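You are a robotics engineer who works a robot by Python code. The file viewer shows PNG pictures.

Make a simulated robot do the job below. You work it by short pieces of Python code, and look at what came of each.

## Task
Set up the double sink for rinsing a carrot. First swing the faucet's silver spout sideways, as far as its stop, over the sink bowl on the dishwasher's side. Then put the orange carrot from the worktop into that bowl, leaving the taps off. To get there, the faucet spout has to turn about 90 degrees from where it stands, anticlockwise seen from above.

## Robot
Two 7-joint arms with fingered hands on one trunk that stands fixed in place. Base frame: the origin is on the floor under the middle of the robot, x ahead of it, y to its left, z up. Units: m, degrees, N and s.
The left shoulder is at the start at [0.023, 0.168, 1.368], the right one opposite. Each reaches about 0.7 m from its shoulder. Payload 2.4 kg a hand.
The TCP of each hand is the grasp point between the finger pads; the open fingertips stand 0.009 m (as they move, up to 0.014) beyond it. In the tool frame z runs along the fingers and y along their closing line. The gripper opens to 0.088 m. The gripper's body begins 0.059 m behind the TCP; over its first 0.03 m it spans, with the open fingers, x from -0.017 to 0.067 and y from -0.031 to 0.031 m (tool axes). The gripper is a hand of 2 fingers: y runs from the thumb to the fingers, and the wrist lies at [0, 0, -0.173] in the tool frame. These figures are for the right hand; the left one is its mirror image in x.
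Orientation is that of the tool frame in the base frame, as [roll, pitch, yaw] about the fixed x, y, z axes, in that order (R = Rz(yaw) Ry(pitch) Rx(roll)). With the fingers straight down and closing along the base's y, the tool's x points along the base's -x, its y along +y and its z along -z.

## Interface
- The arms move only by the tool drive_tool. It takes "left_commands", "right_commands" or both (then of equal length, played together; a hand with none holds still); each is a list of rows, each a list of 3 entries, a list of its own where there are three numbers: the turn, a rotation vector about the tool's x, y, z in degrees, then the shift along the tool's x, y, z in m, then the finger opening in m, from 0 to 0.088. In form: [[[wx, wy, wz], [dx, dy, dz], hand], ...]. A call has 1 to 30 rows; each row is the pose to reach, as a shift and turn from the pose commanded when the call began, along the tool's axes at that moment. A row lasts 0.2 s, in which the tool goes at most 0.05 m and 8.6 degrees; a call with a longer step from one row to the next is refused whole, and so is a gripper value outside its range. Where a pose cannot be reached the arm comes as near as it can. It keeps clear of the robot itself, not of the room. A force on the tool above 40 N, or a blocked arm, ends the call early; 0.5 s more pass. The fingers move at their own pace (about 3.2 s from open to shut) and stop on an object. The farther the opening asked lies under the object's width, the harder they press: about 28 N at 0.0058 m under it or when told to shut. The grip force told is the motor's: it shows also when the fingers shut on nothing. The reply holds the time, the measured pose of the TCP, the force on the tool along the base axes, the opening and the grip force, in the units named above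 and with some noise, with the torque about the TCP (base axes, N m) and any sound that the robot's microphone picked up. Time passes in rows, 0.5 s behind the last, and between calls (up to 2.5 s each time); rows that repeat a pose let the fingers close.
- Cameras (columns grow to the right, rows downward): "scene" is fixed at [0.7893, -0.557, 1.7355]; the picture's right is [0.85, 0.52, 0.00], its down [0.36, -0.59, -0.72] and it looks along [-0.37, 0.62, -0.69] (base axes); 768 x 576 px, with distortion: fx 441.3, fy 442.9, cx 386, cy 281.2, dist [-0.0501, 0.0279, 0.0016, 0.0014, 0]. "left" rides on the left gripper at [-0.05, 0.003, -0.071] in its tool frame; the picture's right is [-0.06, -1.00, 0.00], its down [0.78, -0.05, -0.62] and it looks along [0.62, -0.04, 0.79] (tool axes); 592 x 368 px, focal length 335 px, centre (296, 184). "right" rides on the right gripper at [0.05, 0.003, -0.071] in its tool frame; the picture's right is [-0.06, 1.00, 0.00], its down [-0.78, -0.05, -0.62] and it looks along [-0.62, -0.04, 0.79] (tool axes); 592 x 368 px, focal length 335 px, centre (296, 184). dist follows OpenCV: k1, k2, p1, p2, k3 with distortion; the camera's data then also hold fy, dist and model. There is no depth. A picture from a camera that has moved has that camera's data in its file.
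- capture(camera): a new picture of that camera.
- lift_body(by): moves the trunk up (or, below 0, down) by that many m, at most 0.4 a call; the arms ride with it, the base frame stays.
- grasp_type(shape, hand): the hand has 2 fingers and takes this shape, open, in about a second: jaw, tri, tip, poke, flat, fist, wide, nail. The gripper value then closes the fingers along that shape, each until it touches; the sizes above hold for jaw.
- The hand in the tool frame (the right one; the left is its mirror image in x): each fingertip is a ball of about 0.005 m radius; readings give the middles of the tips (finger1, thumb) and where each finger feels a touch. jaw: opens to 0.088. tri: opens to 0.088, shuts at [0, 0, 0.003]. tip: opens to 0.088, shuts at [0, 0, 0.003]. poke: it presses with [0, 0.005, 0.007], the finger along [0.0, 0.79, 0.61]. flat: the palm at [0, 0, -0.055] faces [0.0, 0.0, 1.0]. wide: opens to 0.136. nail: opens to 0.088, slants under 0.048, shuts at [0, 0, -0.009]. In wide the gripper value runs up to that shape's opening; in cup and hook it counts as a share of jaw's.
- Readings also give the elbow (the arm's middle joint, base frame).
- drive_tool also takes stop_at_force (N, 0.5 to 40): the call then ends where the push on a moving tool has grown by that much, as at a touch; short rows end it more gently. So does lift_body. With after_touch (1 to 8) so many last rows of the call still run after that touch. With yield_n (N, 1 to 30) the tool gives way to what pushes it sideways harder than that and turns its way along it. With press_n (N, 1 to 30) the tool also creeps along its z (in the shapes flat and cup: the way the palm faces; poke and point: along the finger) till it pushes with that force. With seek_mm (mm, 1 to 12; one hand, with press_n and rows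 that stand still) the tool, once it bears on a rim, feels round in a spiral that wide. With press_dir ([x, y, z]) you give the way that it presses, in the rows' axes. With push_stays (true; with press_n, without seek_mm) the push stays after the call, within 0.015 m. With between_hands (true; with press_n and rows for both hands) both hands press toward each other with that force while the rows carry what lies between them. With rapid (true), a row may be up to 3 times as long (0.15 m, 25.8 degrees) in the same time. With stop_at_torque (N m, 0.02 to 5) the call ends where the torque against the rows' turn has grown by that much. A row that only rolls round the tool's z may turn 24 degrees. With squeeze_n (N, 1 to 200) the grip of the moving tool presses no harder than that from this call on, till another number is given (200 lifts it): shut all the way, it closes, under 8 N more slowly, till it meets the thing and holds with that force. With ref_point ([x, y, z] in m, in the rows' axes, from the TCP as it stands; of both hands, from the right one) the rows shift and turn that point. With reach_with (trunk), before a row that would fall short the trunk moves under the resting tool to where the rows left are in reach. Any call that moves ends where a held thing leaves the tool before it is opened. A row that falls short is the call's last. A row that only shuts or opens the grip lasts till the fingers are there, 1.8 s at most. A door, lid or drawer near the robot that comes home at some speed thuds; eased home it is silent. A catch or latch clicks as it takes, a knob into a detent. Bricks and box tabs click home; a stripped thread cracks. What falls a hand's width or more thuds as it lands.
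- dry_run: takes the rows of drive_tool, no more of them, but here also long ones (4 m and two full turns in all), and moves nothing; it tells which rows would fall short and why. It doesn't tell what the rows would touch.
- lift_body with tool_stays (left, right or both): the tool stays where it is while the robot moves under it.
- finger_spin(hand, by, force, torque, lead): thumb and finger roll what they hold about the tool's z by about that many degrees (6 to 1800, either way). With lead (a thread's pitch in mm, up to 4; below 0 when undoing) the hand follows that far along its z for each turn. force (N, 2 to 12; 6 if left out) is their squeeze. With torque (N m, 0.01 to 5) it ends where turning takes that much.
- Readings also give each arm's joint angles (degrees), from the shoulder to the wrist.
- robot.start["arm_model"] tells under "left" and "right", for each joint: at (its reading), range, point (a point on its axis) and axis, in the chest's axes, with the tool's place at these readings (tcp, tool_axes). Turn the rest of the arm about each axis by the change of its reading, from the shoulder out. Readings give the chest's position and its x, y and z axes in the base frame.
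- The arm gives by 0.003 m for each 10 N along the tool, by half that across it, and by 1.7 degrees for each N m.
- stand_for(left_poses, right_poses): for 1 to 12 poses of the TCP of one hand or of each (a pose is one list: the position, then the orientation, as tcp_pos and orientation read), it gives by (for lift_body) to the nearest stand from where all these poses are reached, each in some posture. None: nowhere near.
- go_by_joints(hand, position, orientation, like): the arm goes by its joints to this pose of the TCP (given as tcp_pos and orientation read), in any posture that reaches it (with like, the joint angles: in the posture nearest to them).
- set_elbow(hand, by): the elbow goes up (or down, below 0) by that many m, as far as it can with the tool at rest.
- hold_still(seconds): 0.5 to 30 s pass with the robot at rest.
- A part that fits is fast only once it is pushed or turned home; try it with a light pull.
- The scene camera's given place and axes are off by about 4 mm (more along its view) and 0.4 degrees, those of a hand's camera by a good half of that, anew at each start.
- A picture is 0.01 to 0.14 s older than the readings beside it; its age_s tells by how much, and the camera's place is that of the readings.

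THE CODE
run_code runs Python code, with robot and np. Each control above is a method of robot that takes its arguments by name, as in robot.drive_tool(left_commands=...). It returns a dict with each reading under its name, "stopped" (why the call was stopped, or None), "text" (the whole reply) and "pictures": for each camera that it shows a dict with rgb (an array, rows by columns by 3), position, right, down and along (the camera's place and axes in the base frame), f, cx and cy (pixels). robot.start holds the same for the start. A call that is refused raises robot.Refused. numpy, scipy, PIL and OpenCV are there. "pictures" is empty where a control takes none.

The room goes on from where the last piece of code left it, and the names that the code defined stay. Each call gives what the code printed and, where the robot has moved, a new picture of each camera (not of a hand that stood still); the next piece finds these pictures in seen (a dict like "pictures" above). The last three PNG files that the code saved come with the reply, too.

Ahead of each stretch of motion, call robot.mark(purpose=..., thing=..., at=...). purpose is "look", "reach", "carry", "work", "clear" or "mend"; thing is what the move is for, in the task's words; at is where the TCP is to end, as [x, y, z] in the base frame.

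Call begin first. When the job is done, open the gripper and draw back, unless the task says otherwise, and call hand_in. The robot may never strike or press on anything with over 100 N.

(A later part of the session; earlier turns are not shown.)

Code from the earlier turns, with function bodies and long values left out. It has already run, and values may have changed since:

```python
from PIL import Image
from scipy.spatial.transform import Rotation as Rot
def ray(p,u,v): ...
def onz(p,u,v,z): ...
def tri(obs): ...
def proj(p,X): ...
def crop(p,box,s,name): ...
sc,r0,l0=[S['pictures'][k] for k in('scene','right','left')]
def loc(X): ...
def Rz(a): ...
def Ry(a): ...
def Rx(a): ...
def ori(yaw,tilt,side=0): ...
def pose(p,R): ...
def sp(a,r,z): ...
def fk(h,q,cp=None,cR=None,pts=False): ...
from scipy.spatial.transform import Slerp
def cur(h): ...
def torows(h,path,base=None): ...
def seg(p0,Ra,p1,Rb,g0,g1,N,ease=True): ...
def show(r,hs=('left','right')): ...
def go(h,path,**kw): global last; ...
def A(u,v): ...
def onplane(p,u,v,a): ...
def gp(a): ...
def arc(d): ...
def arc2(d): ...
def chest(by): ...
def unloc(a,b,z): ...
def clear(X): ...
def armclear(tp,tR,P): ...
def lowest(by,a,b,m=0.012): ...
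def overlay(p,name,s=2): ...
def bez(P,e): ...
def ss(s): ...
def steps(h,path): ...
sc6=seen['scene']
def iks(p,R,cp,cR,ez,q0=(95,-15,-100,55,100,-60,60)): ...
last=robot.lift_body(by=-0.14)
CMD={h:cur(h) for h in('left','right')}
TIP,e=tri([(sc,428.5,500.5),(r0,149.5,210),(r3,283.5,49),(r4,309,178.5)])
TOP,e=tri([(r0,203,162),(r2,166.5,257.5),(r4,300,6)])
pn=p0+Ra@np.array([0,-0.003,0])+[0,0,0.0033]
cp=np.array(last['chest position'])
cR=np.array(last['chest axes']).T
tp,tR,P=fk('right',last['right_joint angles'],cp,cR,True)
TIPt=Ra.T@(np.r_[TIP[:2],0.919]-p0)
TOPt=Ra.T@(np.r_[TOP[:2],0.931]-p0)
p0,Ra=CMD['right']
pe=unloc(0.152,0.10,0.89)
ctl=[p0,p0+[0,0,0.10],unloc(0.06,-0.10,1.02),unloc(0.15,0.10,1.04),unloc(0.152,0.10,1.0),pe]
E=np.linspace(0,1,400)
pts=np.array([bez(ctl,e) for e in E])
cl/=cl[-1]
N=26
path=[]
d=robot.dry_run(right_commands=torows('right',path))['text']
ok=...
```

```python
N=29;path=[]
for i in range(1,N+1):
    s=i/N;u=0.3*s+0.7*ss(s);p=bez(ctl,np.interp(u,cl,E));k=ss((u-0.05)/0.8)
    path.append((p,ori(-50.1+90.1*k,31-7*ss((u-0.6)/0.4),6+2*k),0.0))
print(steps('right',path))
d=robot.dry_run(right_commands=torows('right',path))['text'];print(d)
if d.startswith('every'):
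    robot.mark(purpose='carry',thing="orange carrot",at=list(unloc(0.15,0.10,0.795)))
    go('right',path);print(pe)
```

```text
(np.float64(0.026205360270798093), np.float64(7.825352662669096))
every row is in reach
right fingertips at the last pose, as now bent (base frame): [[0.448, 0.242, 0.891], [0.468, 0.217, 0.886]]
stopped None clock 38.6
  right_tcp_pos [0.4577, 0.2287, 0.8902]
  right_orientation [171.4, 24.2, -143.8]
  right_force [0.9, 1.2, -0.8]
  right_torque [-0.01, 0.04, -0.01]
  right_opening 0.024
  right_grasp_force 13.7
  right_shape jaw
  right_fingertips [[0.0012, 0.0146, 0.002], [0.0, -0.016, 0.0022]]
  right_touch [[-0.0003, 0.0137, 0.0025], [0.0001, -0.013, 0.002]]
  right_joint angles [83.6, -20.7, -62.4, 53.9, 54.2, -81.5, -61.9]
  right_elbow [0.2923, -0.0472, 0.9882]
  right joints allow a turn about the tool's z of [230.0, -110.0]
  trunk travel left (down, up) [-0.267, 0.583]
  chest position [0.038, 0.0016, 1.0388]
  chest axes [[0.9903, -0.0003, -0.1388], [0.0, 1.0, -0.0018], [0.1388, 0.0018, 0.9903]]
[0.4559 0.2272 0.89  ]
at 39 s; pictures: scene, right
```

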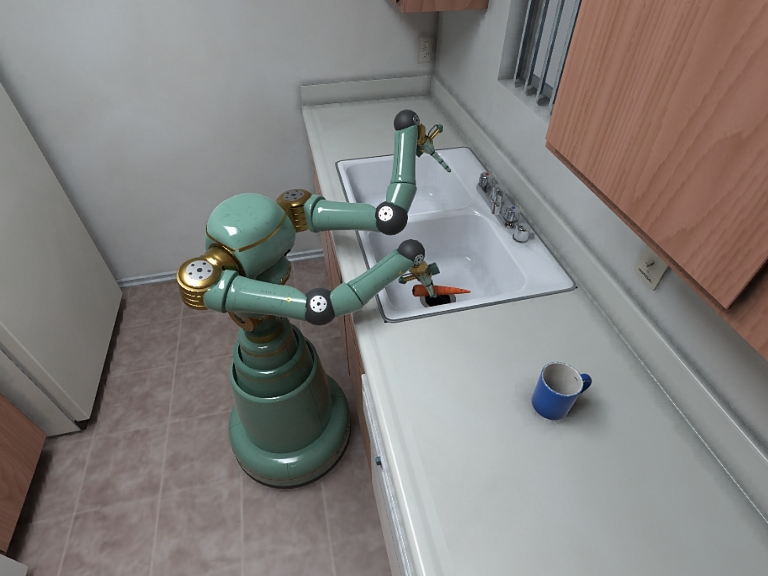

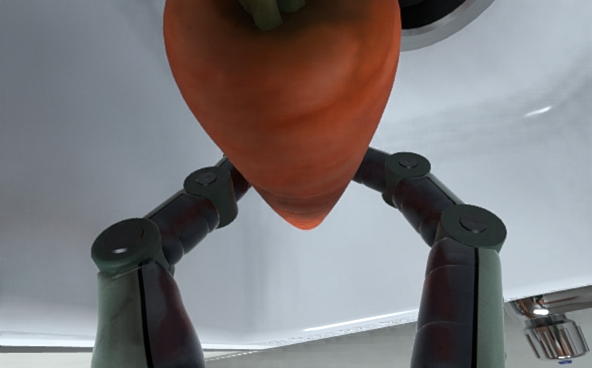

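```python
robot.mark(purpose='carry',thing="orange carrot",at=list(unloc(0.15,0.10,0.795)))
last=robot.set_elbow(hand='right',by=0.09);show(last,('right',))
s7=robot.capture(camera='scene')['pictures']['scene'];l8=robot.capture(camera='left')['pictures']['left']
crop(s7,(290,220,490,340),6,'a.png');crop(l8,(0,0,592,368),2,'b.png')
```

```text
stopped None clock 40.1
  right_tcp_pos [0.4572, 0.2292, 0.8893]
  right_orientation [171.0, 23.7, -144.0]
  right_force [-0.9, 0.7, -0.7]
  right_torque [-0.04, -0.01, 0.01]
  right_opening 0.024
  right_grasp_force 13.9
  right_shape jaw
  right_fingertips [[0.0012, 0.0146, 0.002], [0.0, -0.016, 0.0022]]
  right_touch [[-0.0002, 0.013, 0.0025], [0.0002, -0.0143, 0.0034]]
  right_joint angles [109.2, -18.9, -107.8, 52.9, 106.3, -55.1, -57.6]
  right_elbow [0.2959, -0.0548, 1.081]
  trunk travel left (down, up) [-0.267, 0.583]
  chest position [0.0382, 0.0012, 1.0415]
  chest axes [[0.9906, -0.0003, -0.1371], [0.0, 1.0, -0.0018], [0.1371, 0.0018, 0.9906]]
at 40 s; pictures: scene, a.png, b.png
```

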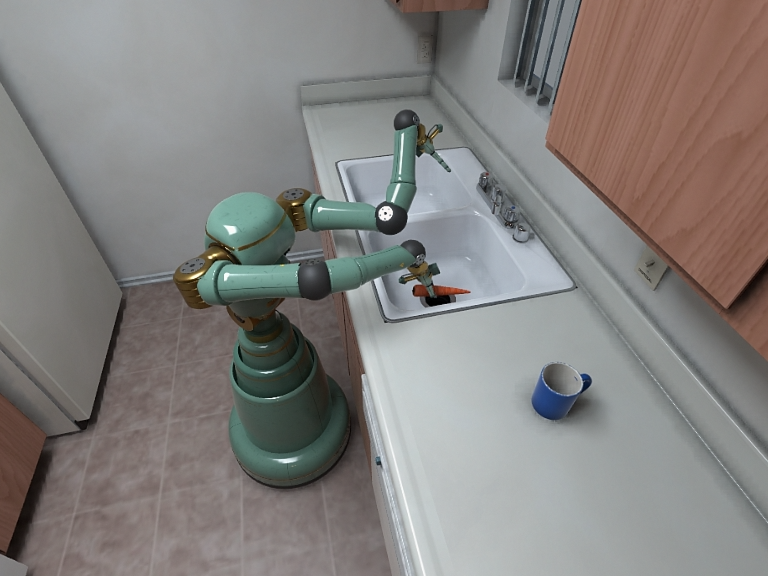

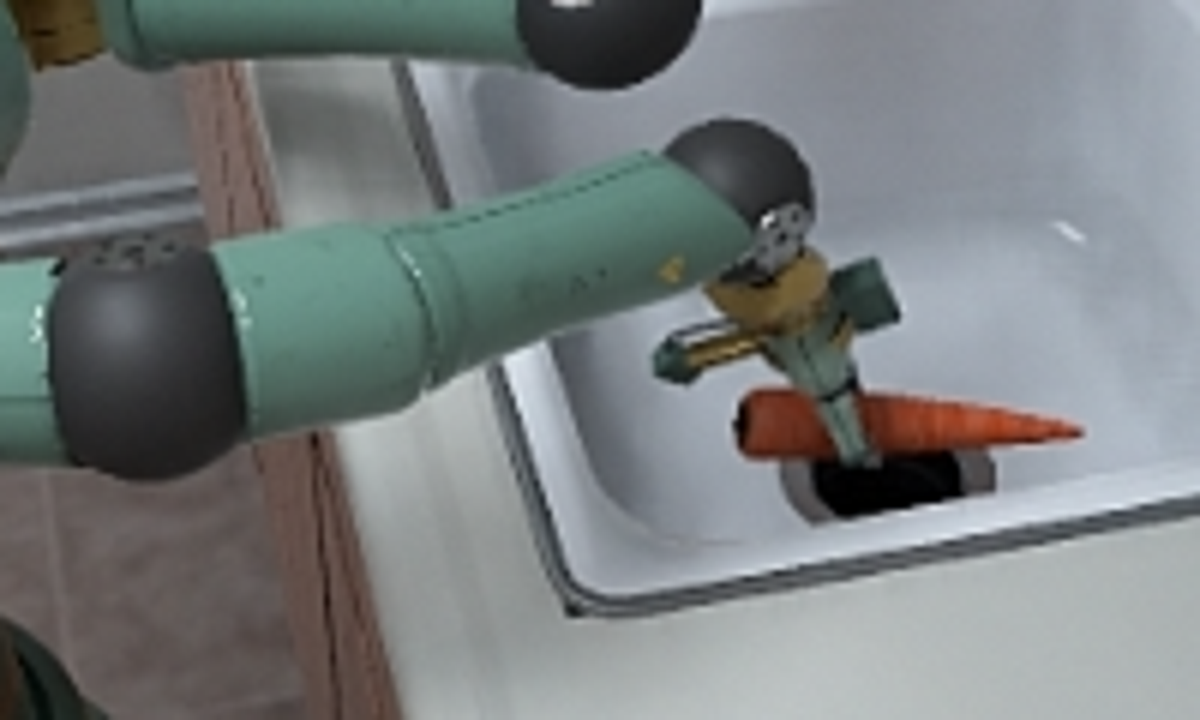

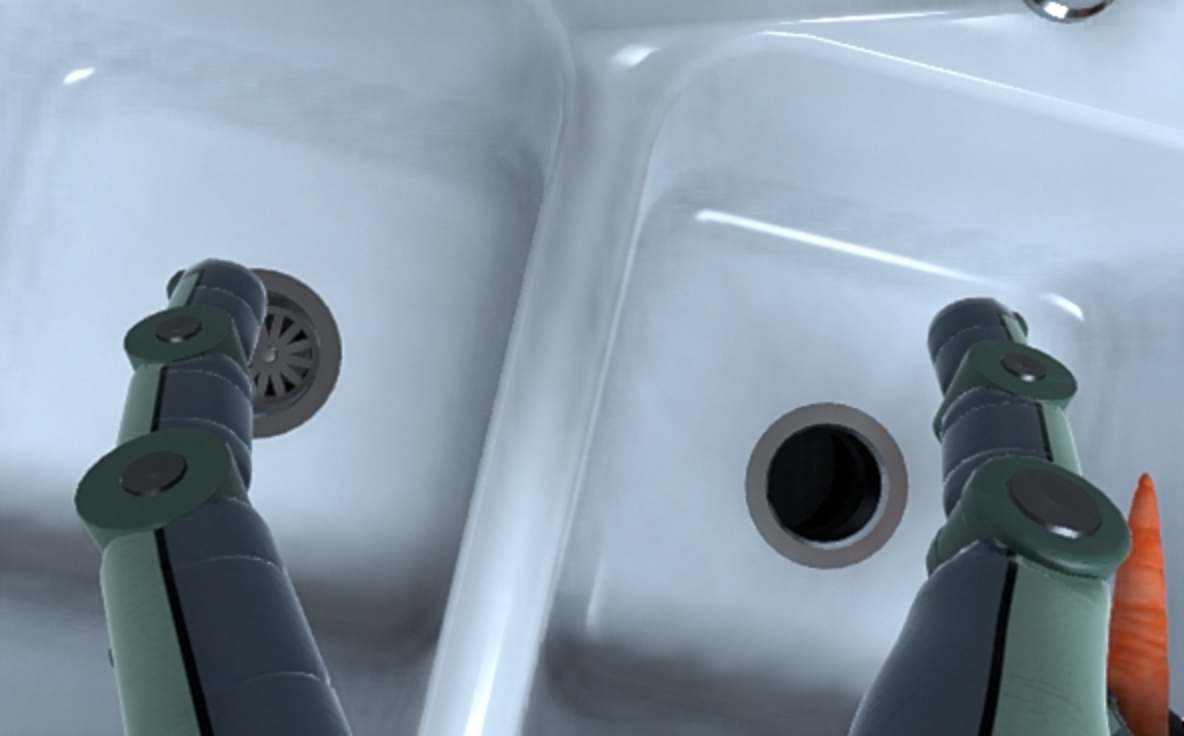

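```python
def rep():
    cp=np.array(last['chest position']);cR=np.array(last['chest axes']).T
    tp,tR,P=fk('right',last['right_joint angles'],cp,cR,True);p,R=cur('right');P=P+(p-tp)
    c=armclear(p,R,P);print('tcp',loc(p),'wrist',loc(P[5]),'elbow',loc(P[3]),'tip',loc(p+R@TIPt),'clr',c[:20].min(),c[20:24])
    return cp,cR
cp,cR=rep()
CMD['right']=cur('right')
pe=unloc(0.148,0.10,0.815);Re=ori(40,20.5,8)
path=seg(*CMD['right'],pe,Re,0,0,8,ease=False)
d=robot.dry_run(right_commands=torows('right',path+[(unloc(0.143,0.098,0.785),ori(40,18,8),0)]))['text'];print(d)
if d.startswith('every'):
    go('right',path,stop_at_force=4);rep()
    s7=robot.capture(camera='scene')['pictures']['scene'];crop(s7,(290,220,490,340),6,'a.png')
```

```text
tcp [0.1543 0.1005 0.8893] wrist [0.082  0.0841 1.0457] elbow [-0.155   0.0083  1.0792] tip [0.2642 0.0967 0.8656] clr 0.0983482130175611 [0.0791 0.0592 0.0439 0.0259]
every row is in reach
right fingertips at the last pose, as now bent (base frame): [[0.442, 0.231, 0.786], [0.462, 0.207, 0.782]]
stopped None clock 43.5
  right_tcp_pos [0.453, 0.2235, 0.8157]
  right_orientation [171.9, 20.7, -142.7]
  right_force [0.3, 0.5, -0.1]
  right_torque [0.0, -0.01, 0.02]
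  right_opening 0.024
  right_grasp_force 13.6
  right_shape jaw
  right_fingertips [[0.0012, 0.0146, 0.002], [-0.0007, -0.0167, 0.0031]]
  right_touch [[-0.0002, 0.0132, 0.0022], [0.0002, -0.0138, 0.0021]]
  right_joint angles [99.1, -20.8, -111.0, 48.7, 101.8, -52.9, -60.1]
  right_elbow [0.2989, -0.0496, 1.0353]
  right joints allow a turn about the tool's z of [230.0, -110.0]
  trunk travel left (down, up) [-0.267, 0.583]
  chest position [0.0385, 0.0012, 1.0414]
  chest axes [[0.9905, -0.0002, -0.1375], [0.0, 1.0, -0.0018], [0.1375, 0.0018, 0.9905]]
tcp [0.1474 0.0993 0.8157] wrist [0.084  0.0826 0.976 ] elbow [-0.1503  0.0134  1.0339] tip [0.2558 0.0972 0.7862] clr 0.033747206527562995 [0.0301 0.0274 0.0261 0.0108]
at 44 s; pictures: scene, right, a.png
```

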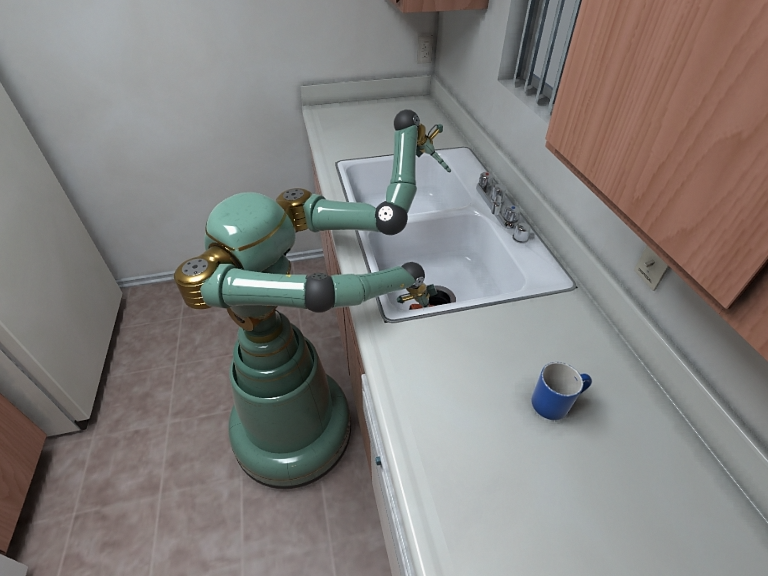

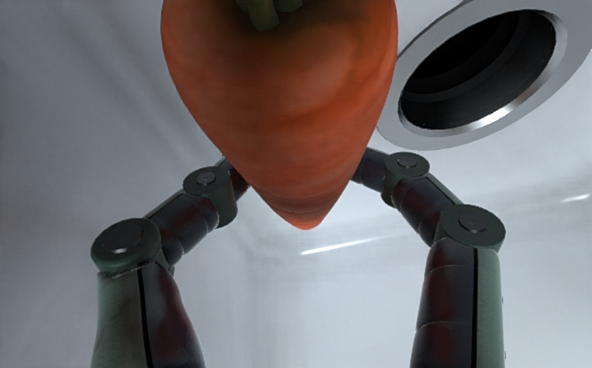

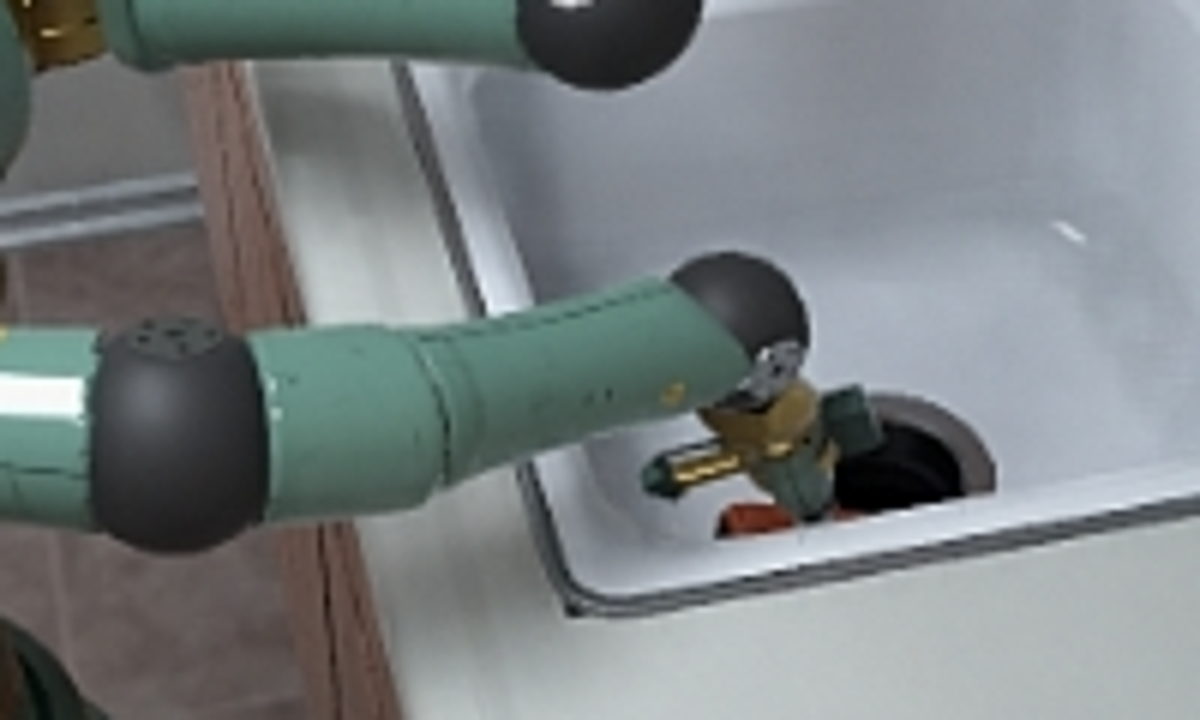

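```python
r6=seen['right']
pe=unloc(0.143,0.096,0.786);Re=ori(39,17.5,7)
print(iks(pe,Re,cp,cR,1.018,(99,-20,-111,48,101,-52,-60)))
path=seg(*CMD['right'],pe,Re,0,0,7)
d=robot.dry_run(right_commands=torows('right',path))['text'];print(d)
if d.startswith('every'):
    robot.mark(purpose='carry',thing="orange carrot",at=list(pe))
    go('right',path,stop_at_force=3);rep()
    s7=robot.capture(camera='scene')['pictures']['scene'];crop(s7,(290,220,490,340),6,'a.png')
    l8=robot.capture(camera='left')['pictures']['left'];crop(l8,(0,0,592,368),2,'b.png')
```

```text
(array([ 86., -23., -94.,  39.,  81., -63., -65.]), 0.0006, 0.988, 'clr arm 0.005 hand 0.019 cam 0.005')
every row is in reach
right fingertips at the last pose, as now bent (base frame): [[0.444, 0.23, 0.787], [0.464, 0.206, 0.782]]
stopped None clock 45.7
  right_tcp_pos [0.4538, 0.218, 0.7868]
  right_orientation [172.9, 17.6, -143.1]
  right_force [0.6, 0.1, -1.5]
  right_torque [0.02, 0.01, -0.01]
  right_opening 0.024
  right_grasp_force 14.4
  right_shape jaw
  right_fingertips [[0.0012, 0.0146, 0.002], [-0.0007, -0.0167, 0.0031]]
  right_touch [[-0.0002, 0.0135, 0.0011], [0.0003, -0.0138, 0.0032]]
  right_joint angles [94.3, -23.4, -111.7, 41.6, 101.5, -55.2, -63.4]
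  right_elbow [0.2894, -0.0412, 1.0161]
  right joints allow a turn about the tool's z of [230.0, -100.0]
  trunk travel left (down, up) [-0.267, 0.583]
  chest position [0.0384, 0.0012, 1.0414]
  chest axes [[0.9905, -0.0003, -0.1374], [0.0, 1.0, -0.0019], [0.1374, 0.0018, 0.9905]]
tcp [0.1441 0.0949 0.7868] wrist [0.0892 0.0807 0.9504] elbow [-0.148   0.0263  1.0121] tip [0.2507 0.0911 0.7513] clr 0.010673068870737268 [0.0222 0.0204 0.0186 0.0067]
at 46 s; pictures: scene, right, a.png, b.png
```

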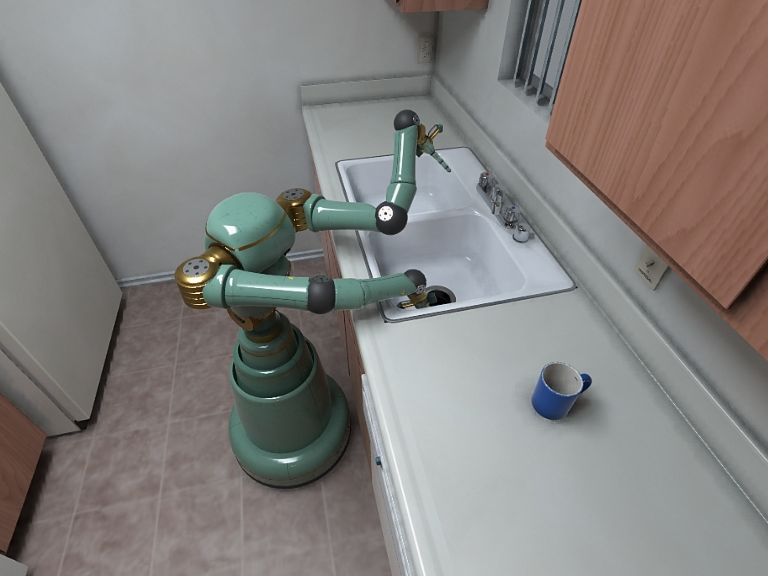

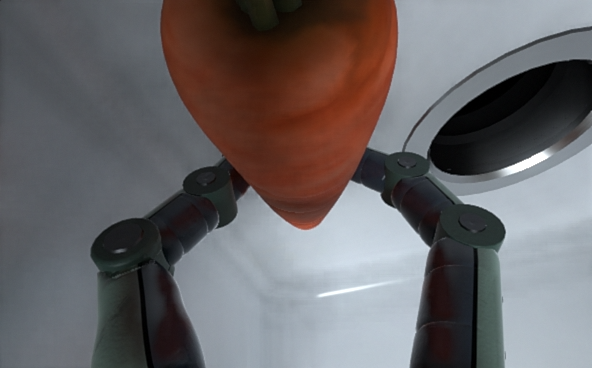

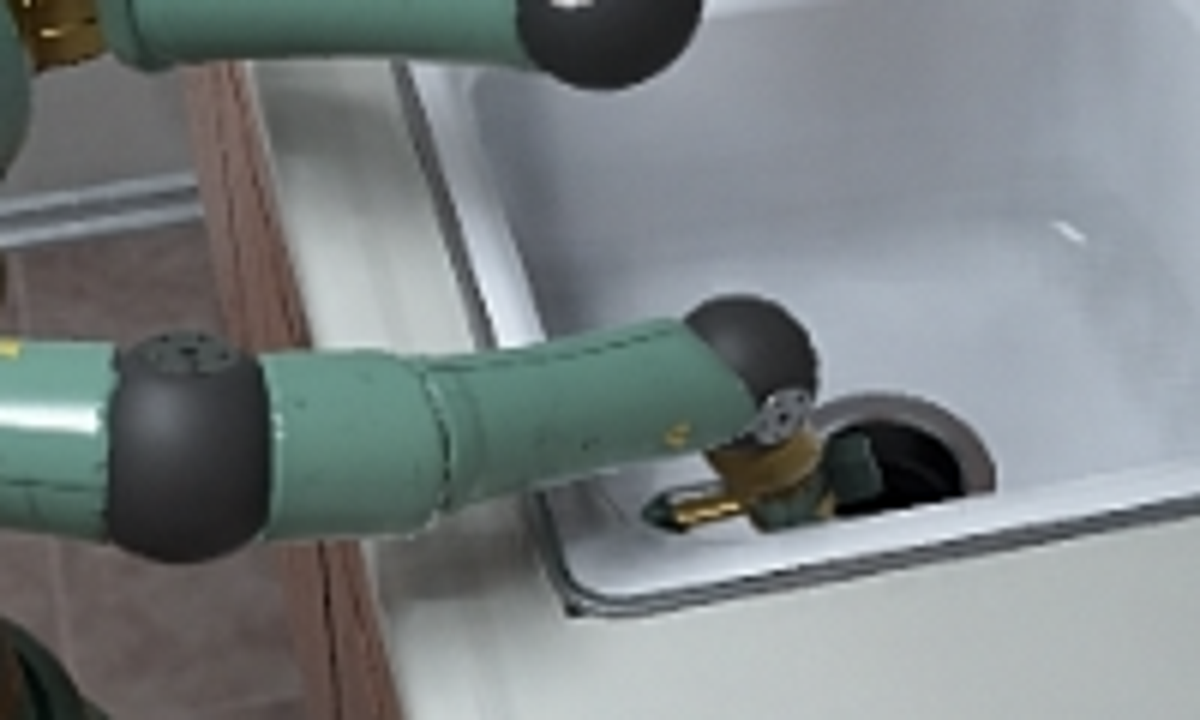

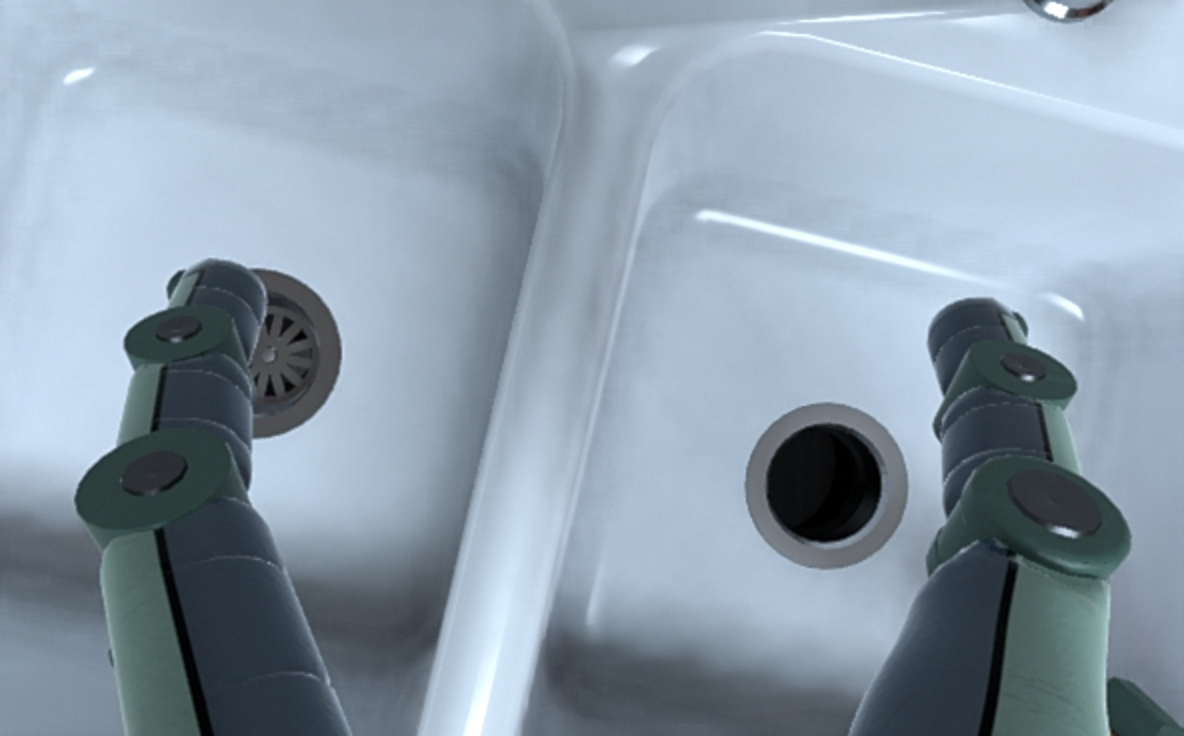

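```python
p0,Ra=CMD['right'];pe=unloc(0.13,0.05,1.03);Re=ori(35,16,6)
ctl=[p0,unloc(0.152,0.10,0.90),unloc(0.148,0.10,1.0),pe];sl=Slerp([0,1],Rot.from_matrix([Ra,Re]))
path=[(p0,Ra,0.046)];N=14
for i in range(1,N+1):
    s=i/N;e=0.3*s+0.7*ss(s)
    path.append((bez(ctl,e),ori(39-4*e,17.5+6*np.sin(np.pi*e)-1.5*e,7-e),0.046+0.042*min(1,max(0,(s-0.3)/0.6))))
print(steps('right',path))
d=robot.dry_run(right_commands=torows('right',path))['text'];print(d)
if d.startswith('every'):
    robot.mark(purpose='clear',thing="orange carrot",at=list(pe))
    r=go('right',path);print(r['text'])
    l9=robot.capture(camera='left')['pictures']['left'];crop(l9,(0,0,592,368),2,'b.png')
```

```text
(np.float64(0.02699385816576167), np.float64(1.3381983338549832))
every row is in reach
right fingertips at the last pose, as now bent (base frame): [[0.467, 0.188, 1.031], [0.485, 0.164, 1.027]]
stopped None clock 50.7
  right_tcp_pos [0.4758, 0.1755, 1.0297]
  right_orientation [173.9, 16.1, -146.7]
  right_force [-0.2, 0.2, 0.4]
  right_torque [0.04, -0.04, -0.02]
  right_opening 0.0877
  right_grasp_force 0.0
  right_shape jaw
  right_fingertips [[-0.0003, 0.0494, 0.0041], [0.0005, -0.05, 0.0023]]
  right_joint angles [121.8, -20.1, -93.4, 32.2, 112.2, -85.2, -70.1]
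  right_elbow [0.2794, -0.049, 1.1323]
  right joints allow a turn about the tool's z of [250.0, -100.0]
  trunk travel left (down, up) [-0.267, 0.583]
  chest position [0.0397, 0.0027, 1.0365]
  chest axes [[0.9902, -0.0002, -0.1398], [0.0, 1.0, -0.0016], [0.1398, 0.0016, 0.9902]]
clock: 50.7
left_tcp_pos: [0.3196, 0.4989, 1.1057]
left_orientation: [180.0, 39.6, -124.6]
left_force: [-0.6, -0.6, 0.3]
left_torque: [0.0, 0.02, 0.01]
left_opening: 0.0874
left_grasp_force: 0.1
left_shape: jaw
left_fingertips: [[0.0003, 0.0498, 0.0038], [0.0002, -0.0497, 0.003]]
left_joint angles: [102.6, 8.5, 47.0, 101.2, -70.1, -105.2, 45.6]
left_elbow: [0.3161, 0.2272, 1.0768]
right_tcp_pos: [0.4758, 0.1755, 1.0297]
right_orientation: [173.9, 16.1, -146.7]
right_force: [-0.2, 0.2, 0.4]
right_torque: [0.04, -0.04, -0.02]
right_opening: 0.0877
right_grasp_force: 0.0
right_shape: jaw
right_fingertips: [[-0.0003, 0.0494, 0.0041], [0.0005, -0.05, 0.0023]]
right_joint angles: [121.8, -20.1, -93.4, 32.2, 112.2, -85.2, -70.1]
right_elbow: [0.2794, -0.049, 1.1323]
right joints allow a turn about the tool's z of: [250.0, -100.0]
trunk travel left (down, up): [-0.267, 0.583]
chest position: [0.0397, 0.0027, 1.0365]
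chest axes: [[0.9902, -0.0002, -0.1398], [0.0, 1.0, -0.0016], [0.1398, 0.0016, 0.9902]]
at 51 s; pictures: scene, right, b.png
```

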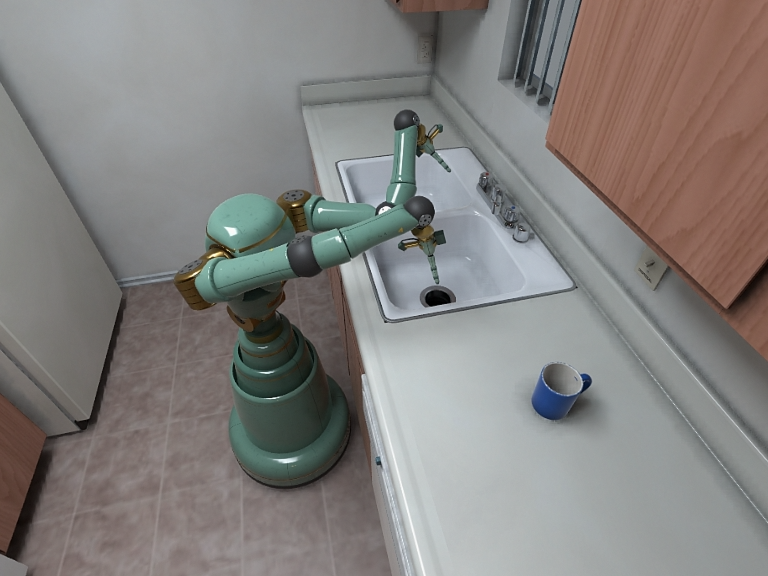

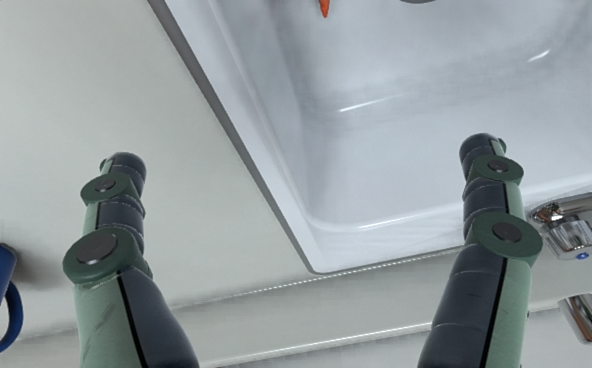

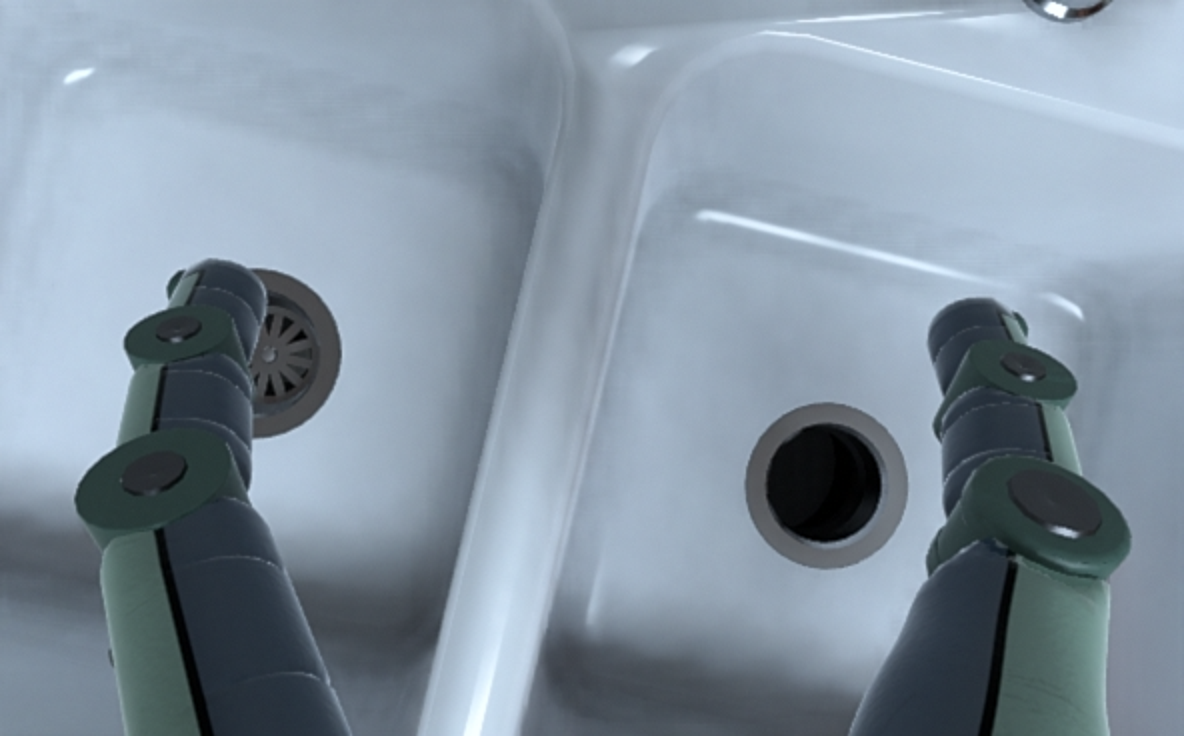

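```python
ra=seen['right'];rb=robot.capture(camera='right')['pictures']['right'];s9=robot.capture(camera='scene')['pictures']['scene']
for p in(ra,rb):
    im=p['rgb'].astype(int);m=(im[...,0]-im[...,2]>45);m[60:]=0;ys,xs=np.where(m)
    print(loc(onz(p,xs[ys==ys.max()].mean(),ys.max(),0.746)),loc(onz(p,xs[ys==0].mean(),0,0.749)))
print([proj(l9,unloc(a,0.095,0.755)) for a in(0.09,0.17,0.25)])
W=Image.new('RGB',(1440,480))
for i,p in enumerate((sc,sc6,s9)): W.paste(Image.fromarray(p['rgb']).crop((420,135,540,255)).resize((480,480),Image.BICUBIC),(480*i,0))
W.save('a.png');crop(rb,(250,0,470,110),5,'b.png')
```

```text
[0.2529 0.0885 0.746 ] [0.235  0.0897 0.749 ]
[0.2529 0.0885 0.746 ] [0.235  0.0897 0.749 ]
[array([470.9241, 353.8028]), array([484.2054, 294.3562]), array([497.3309, 235.6071])]
at 51 s; pictures: a.png, b.png
```

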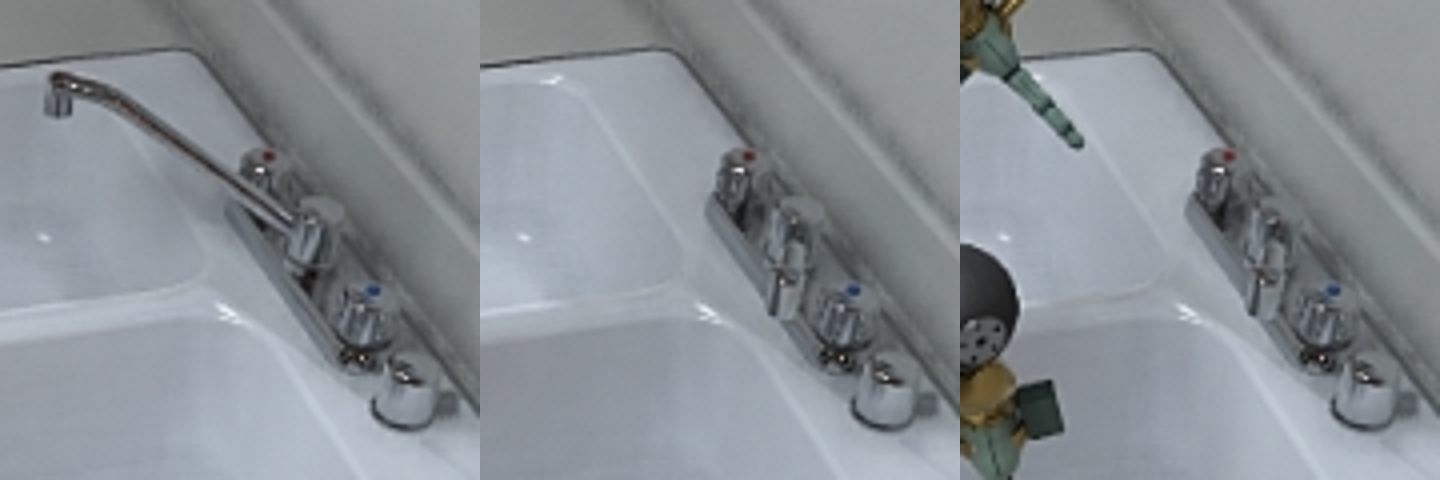

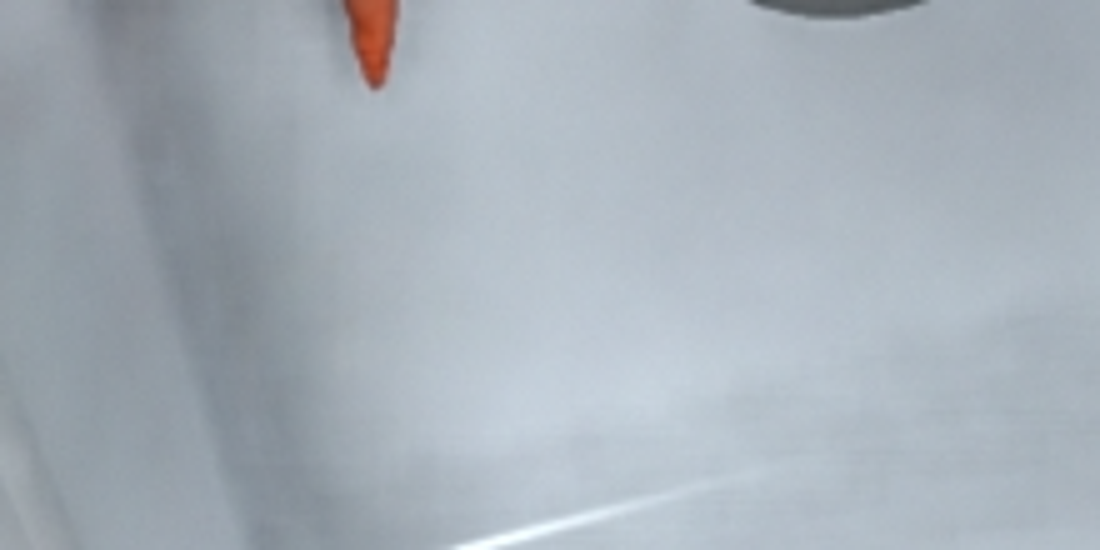

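Request:
hand_in()

```text
Handed in.
```

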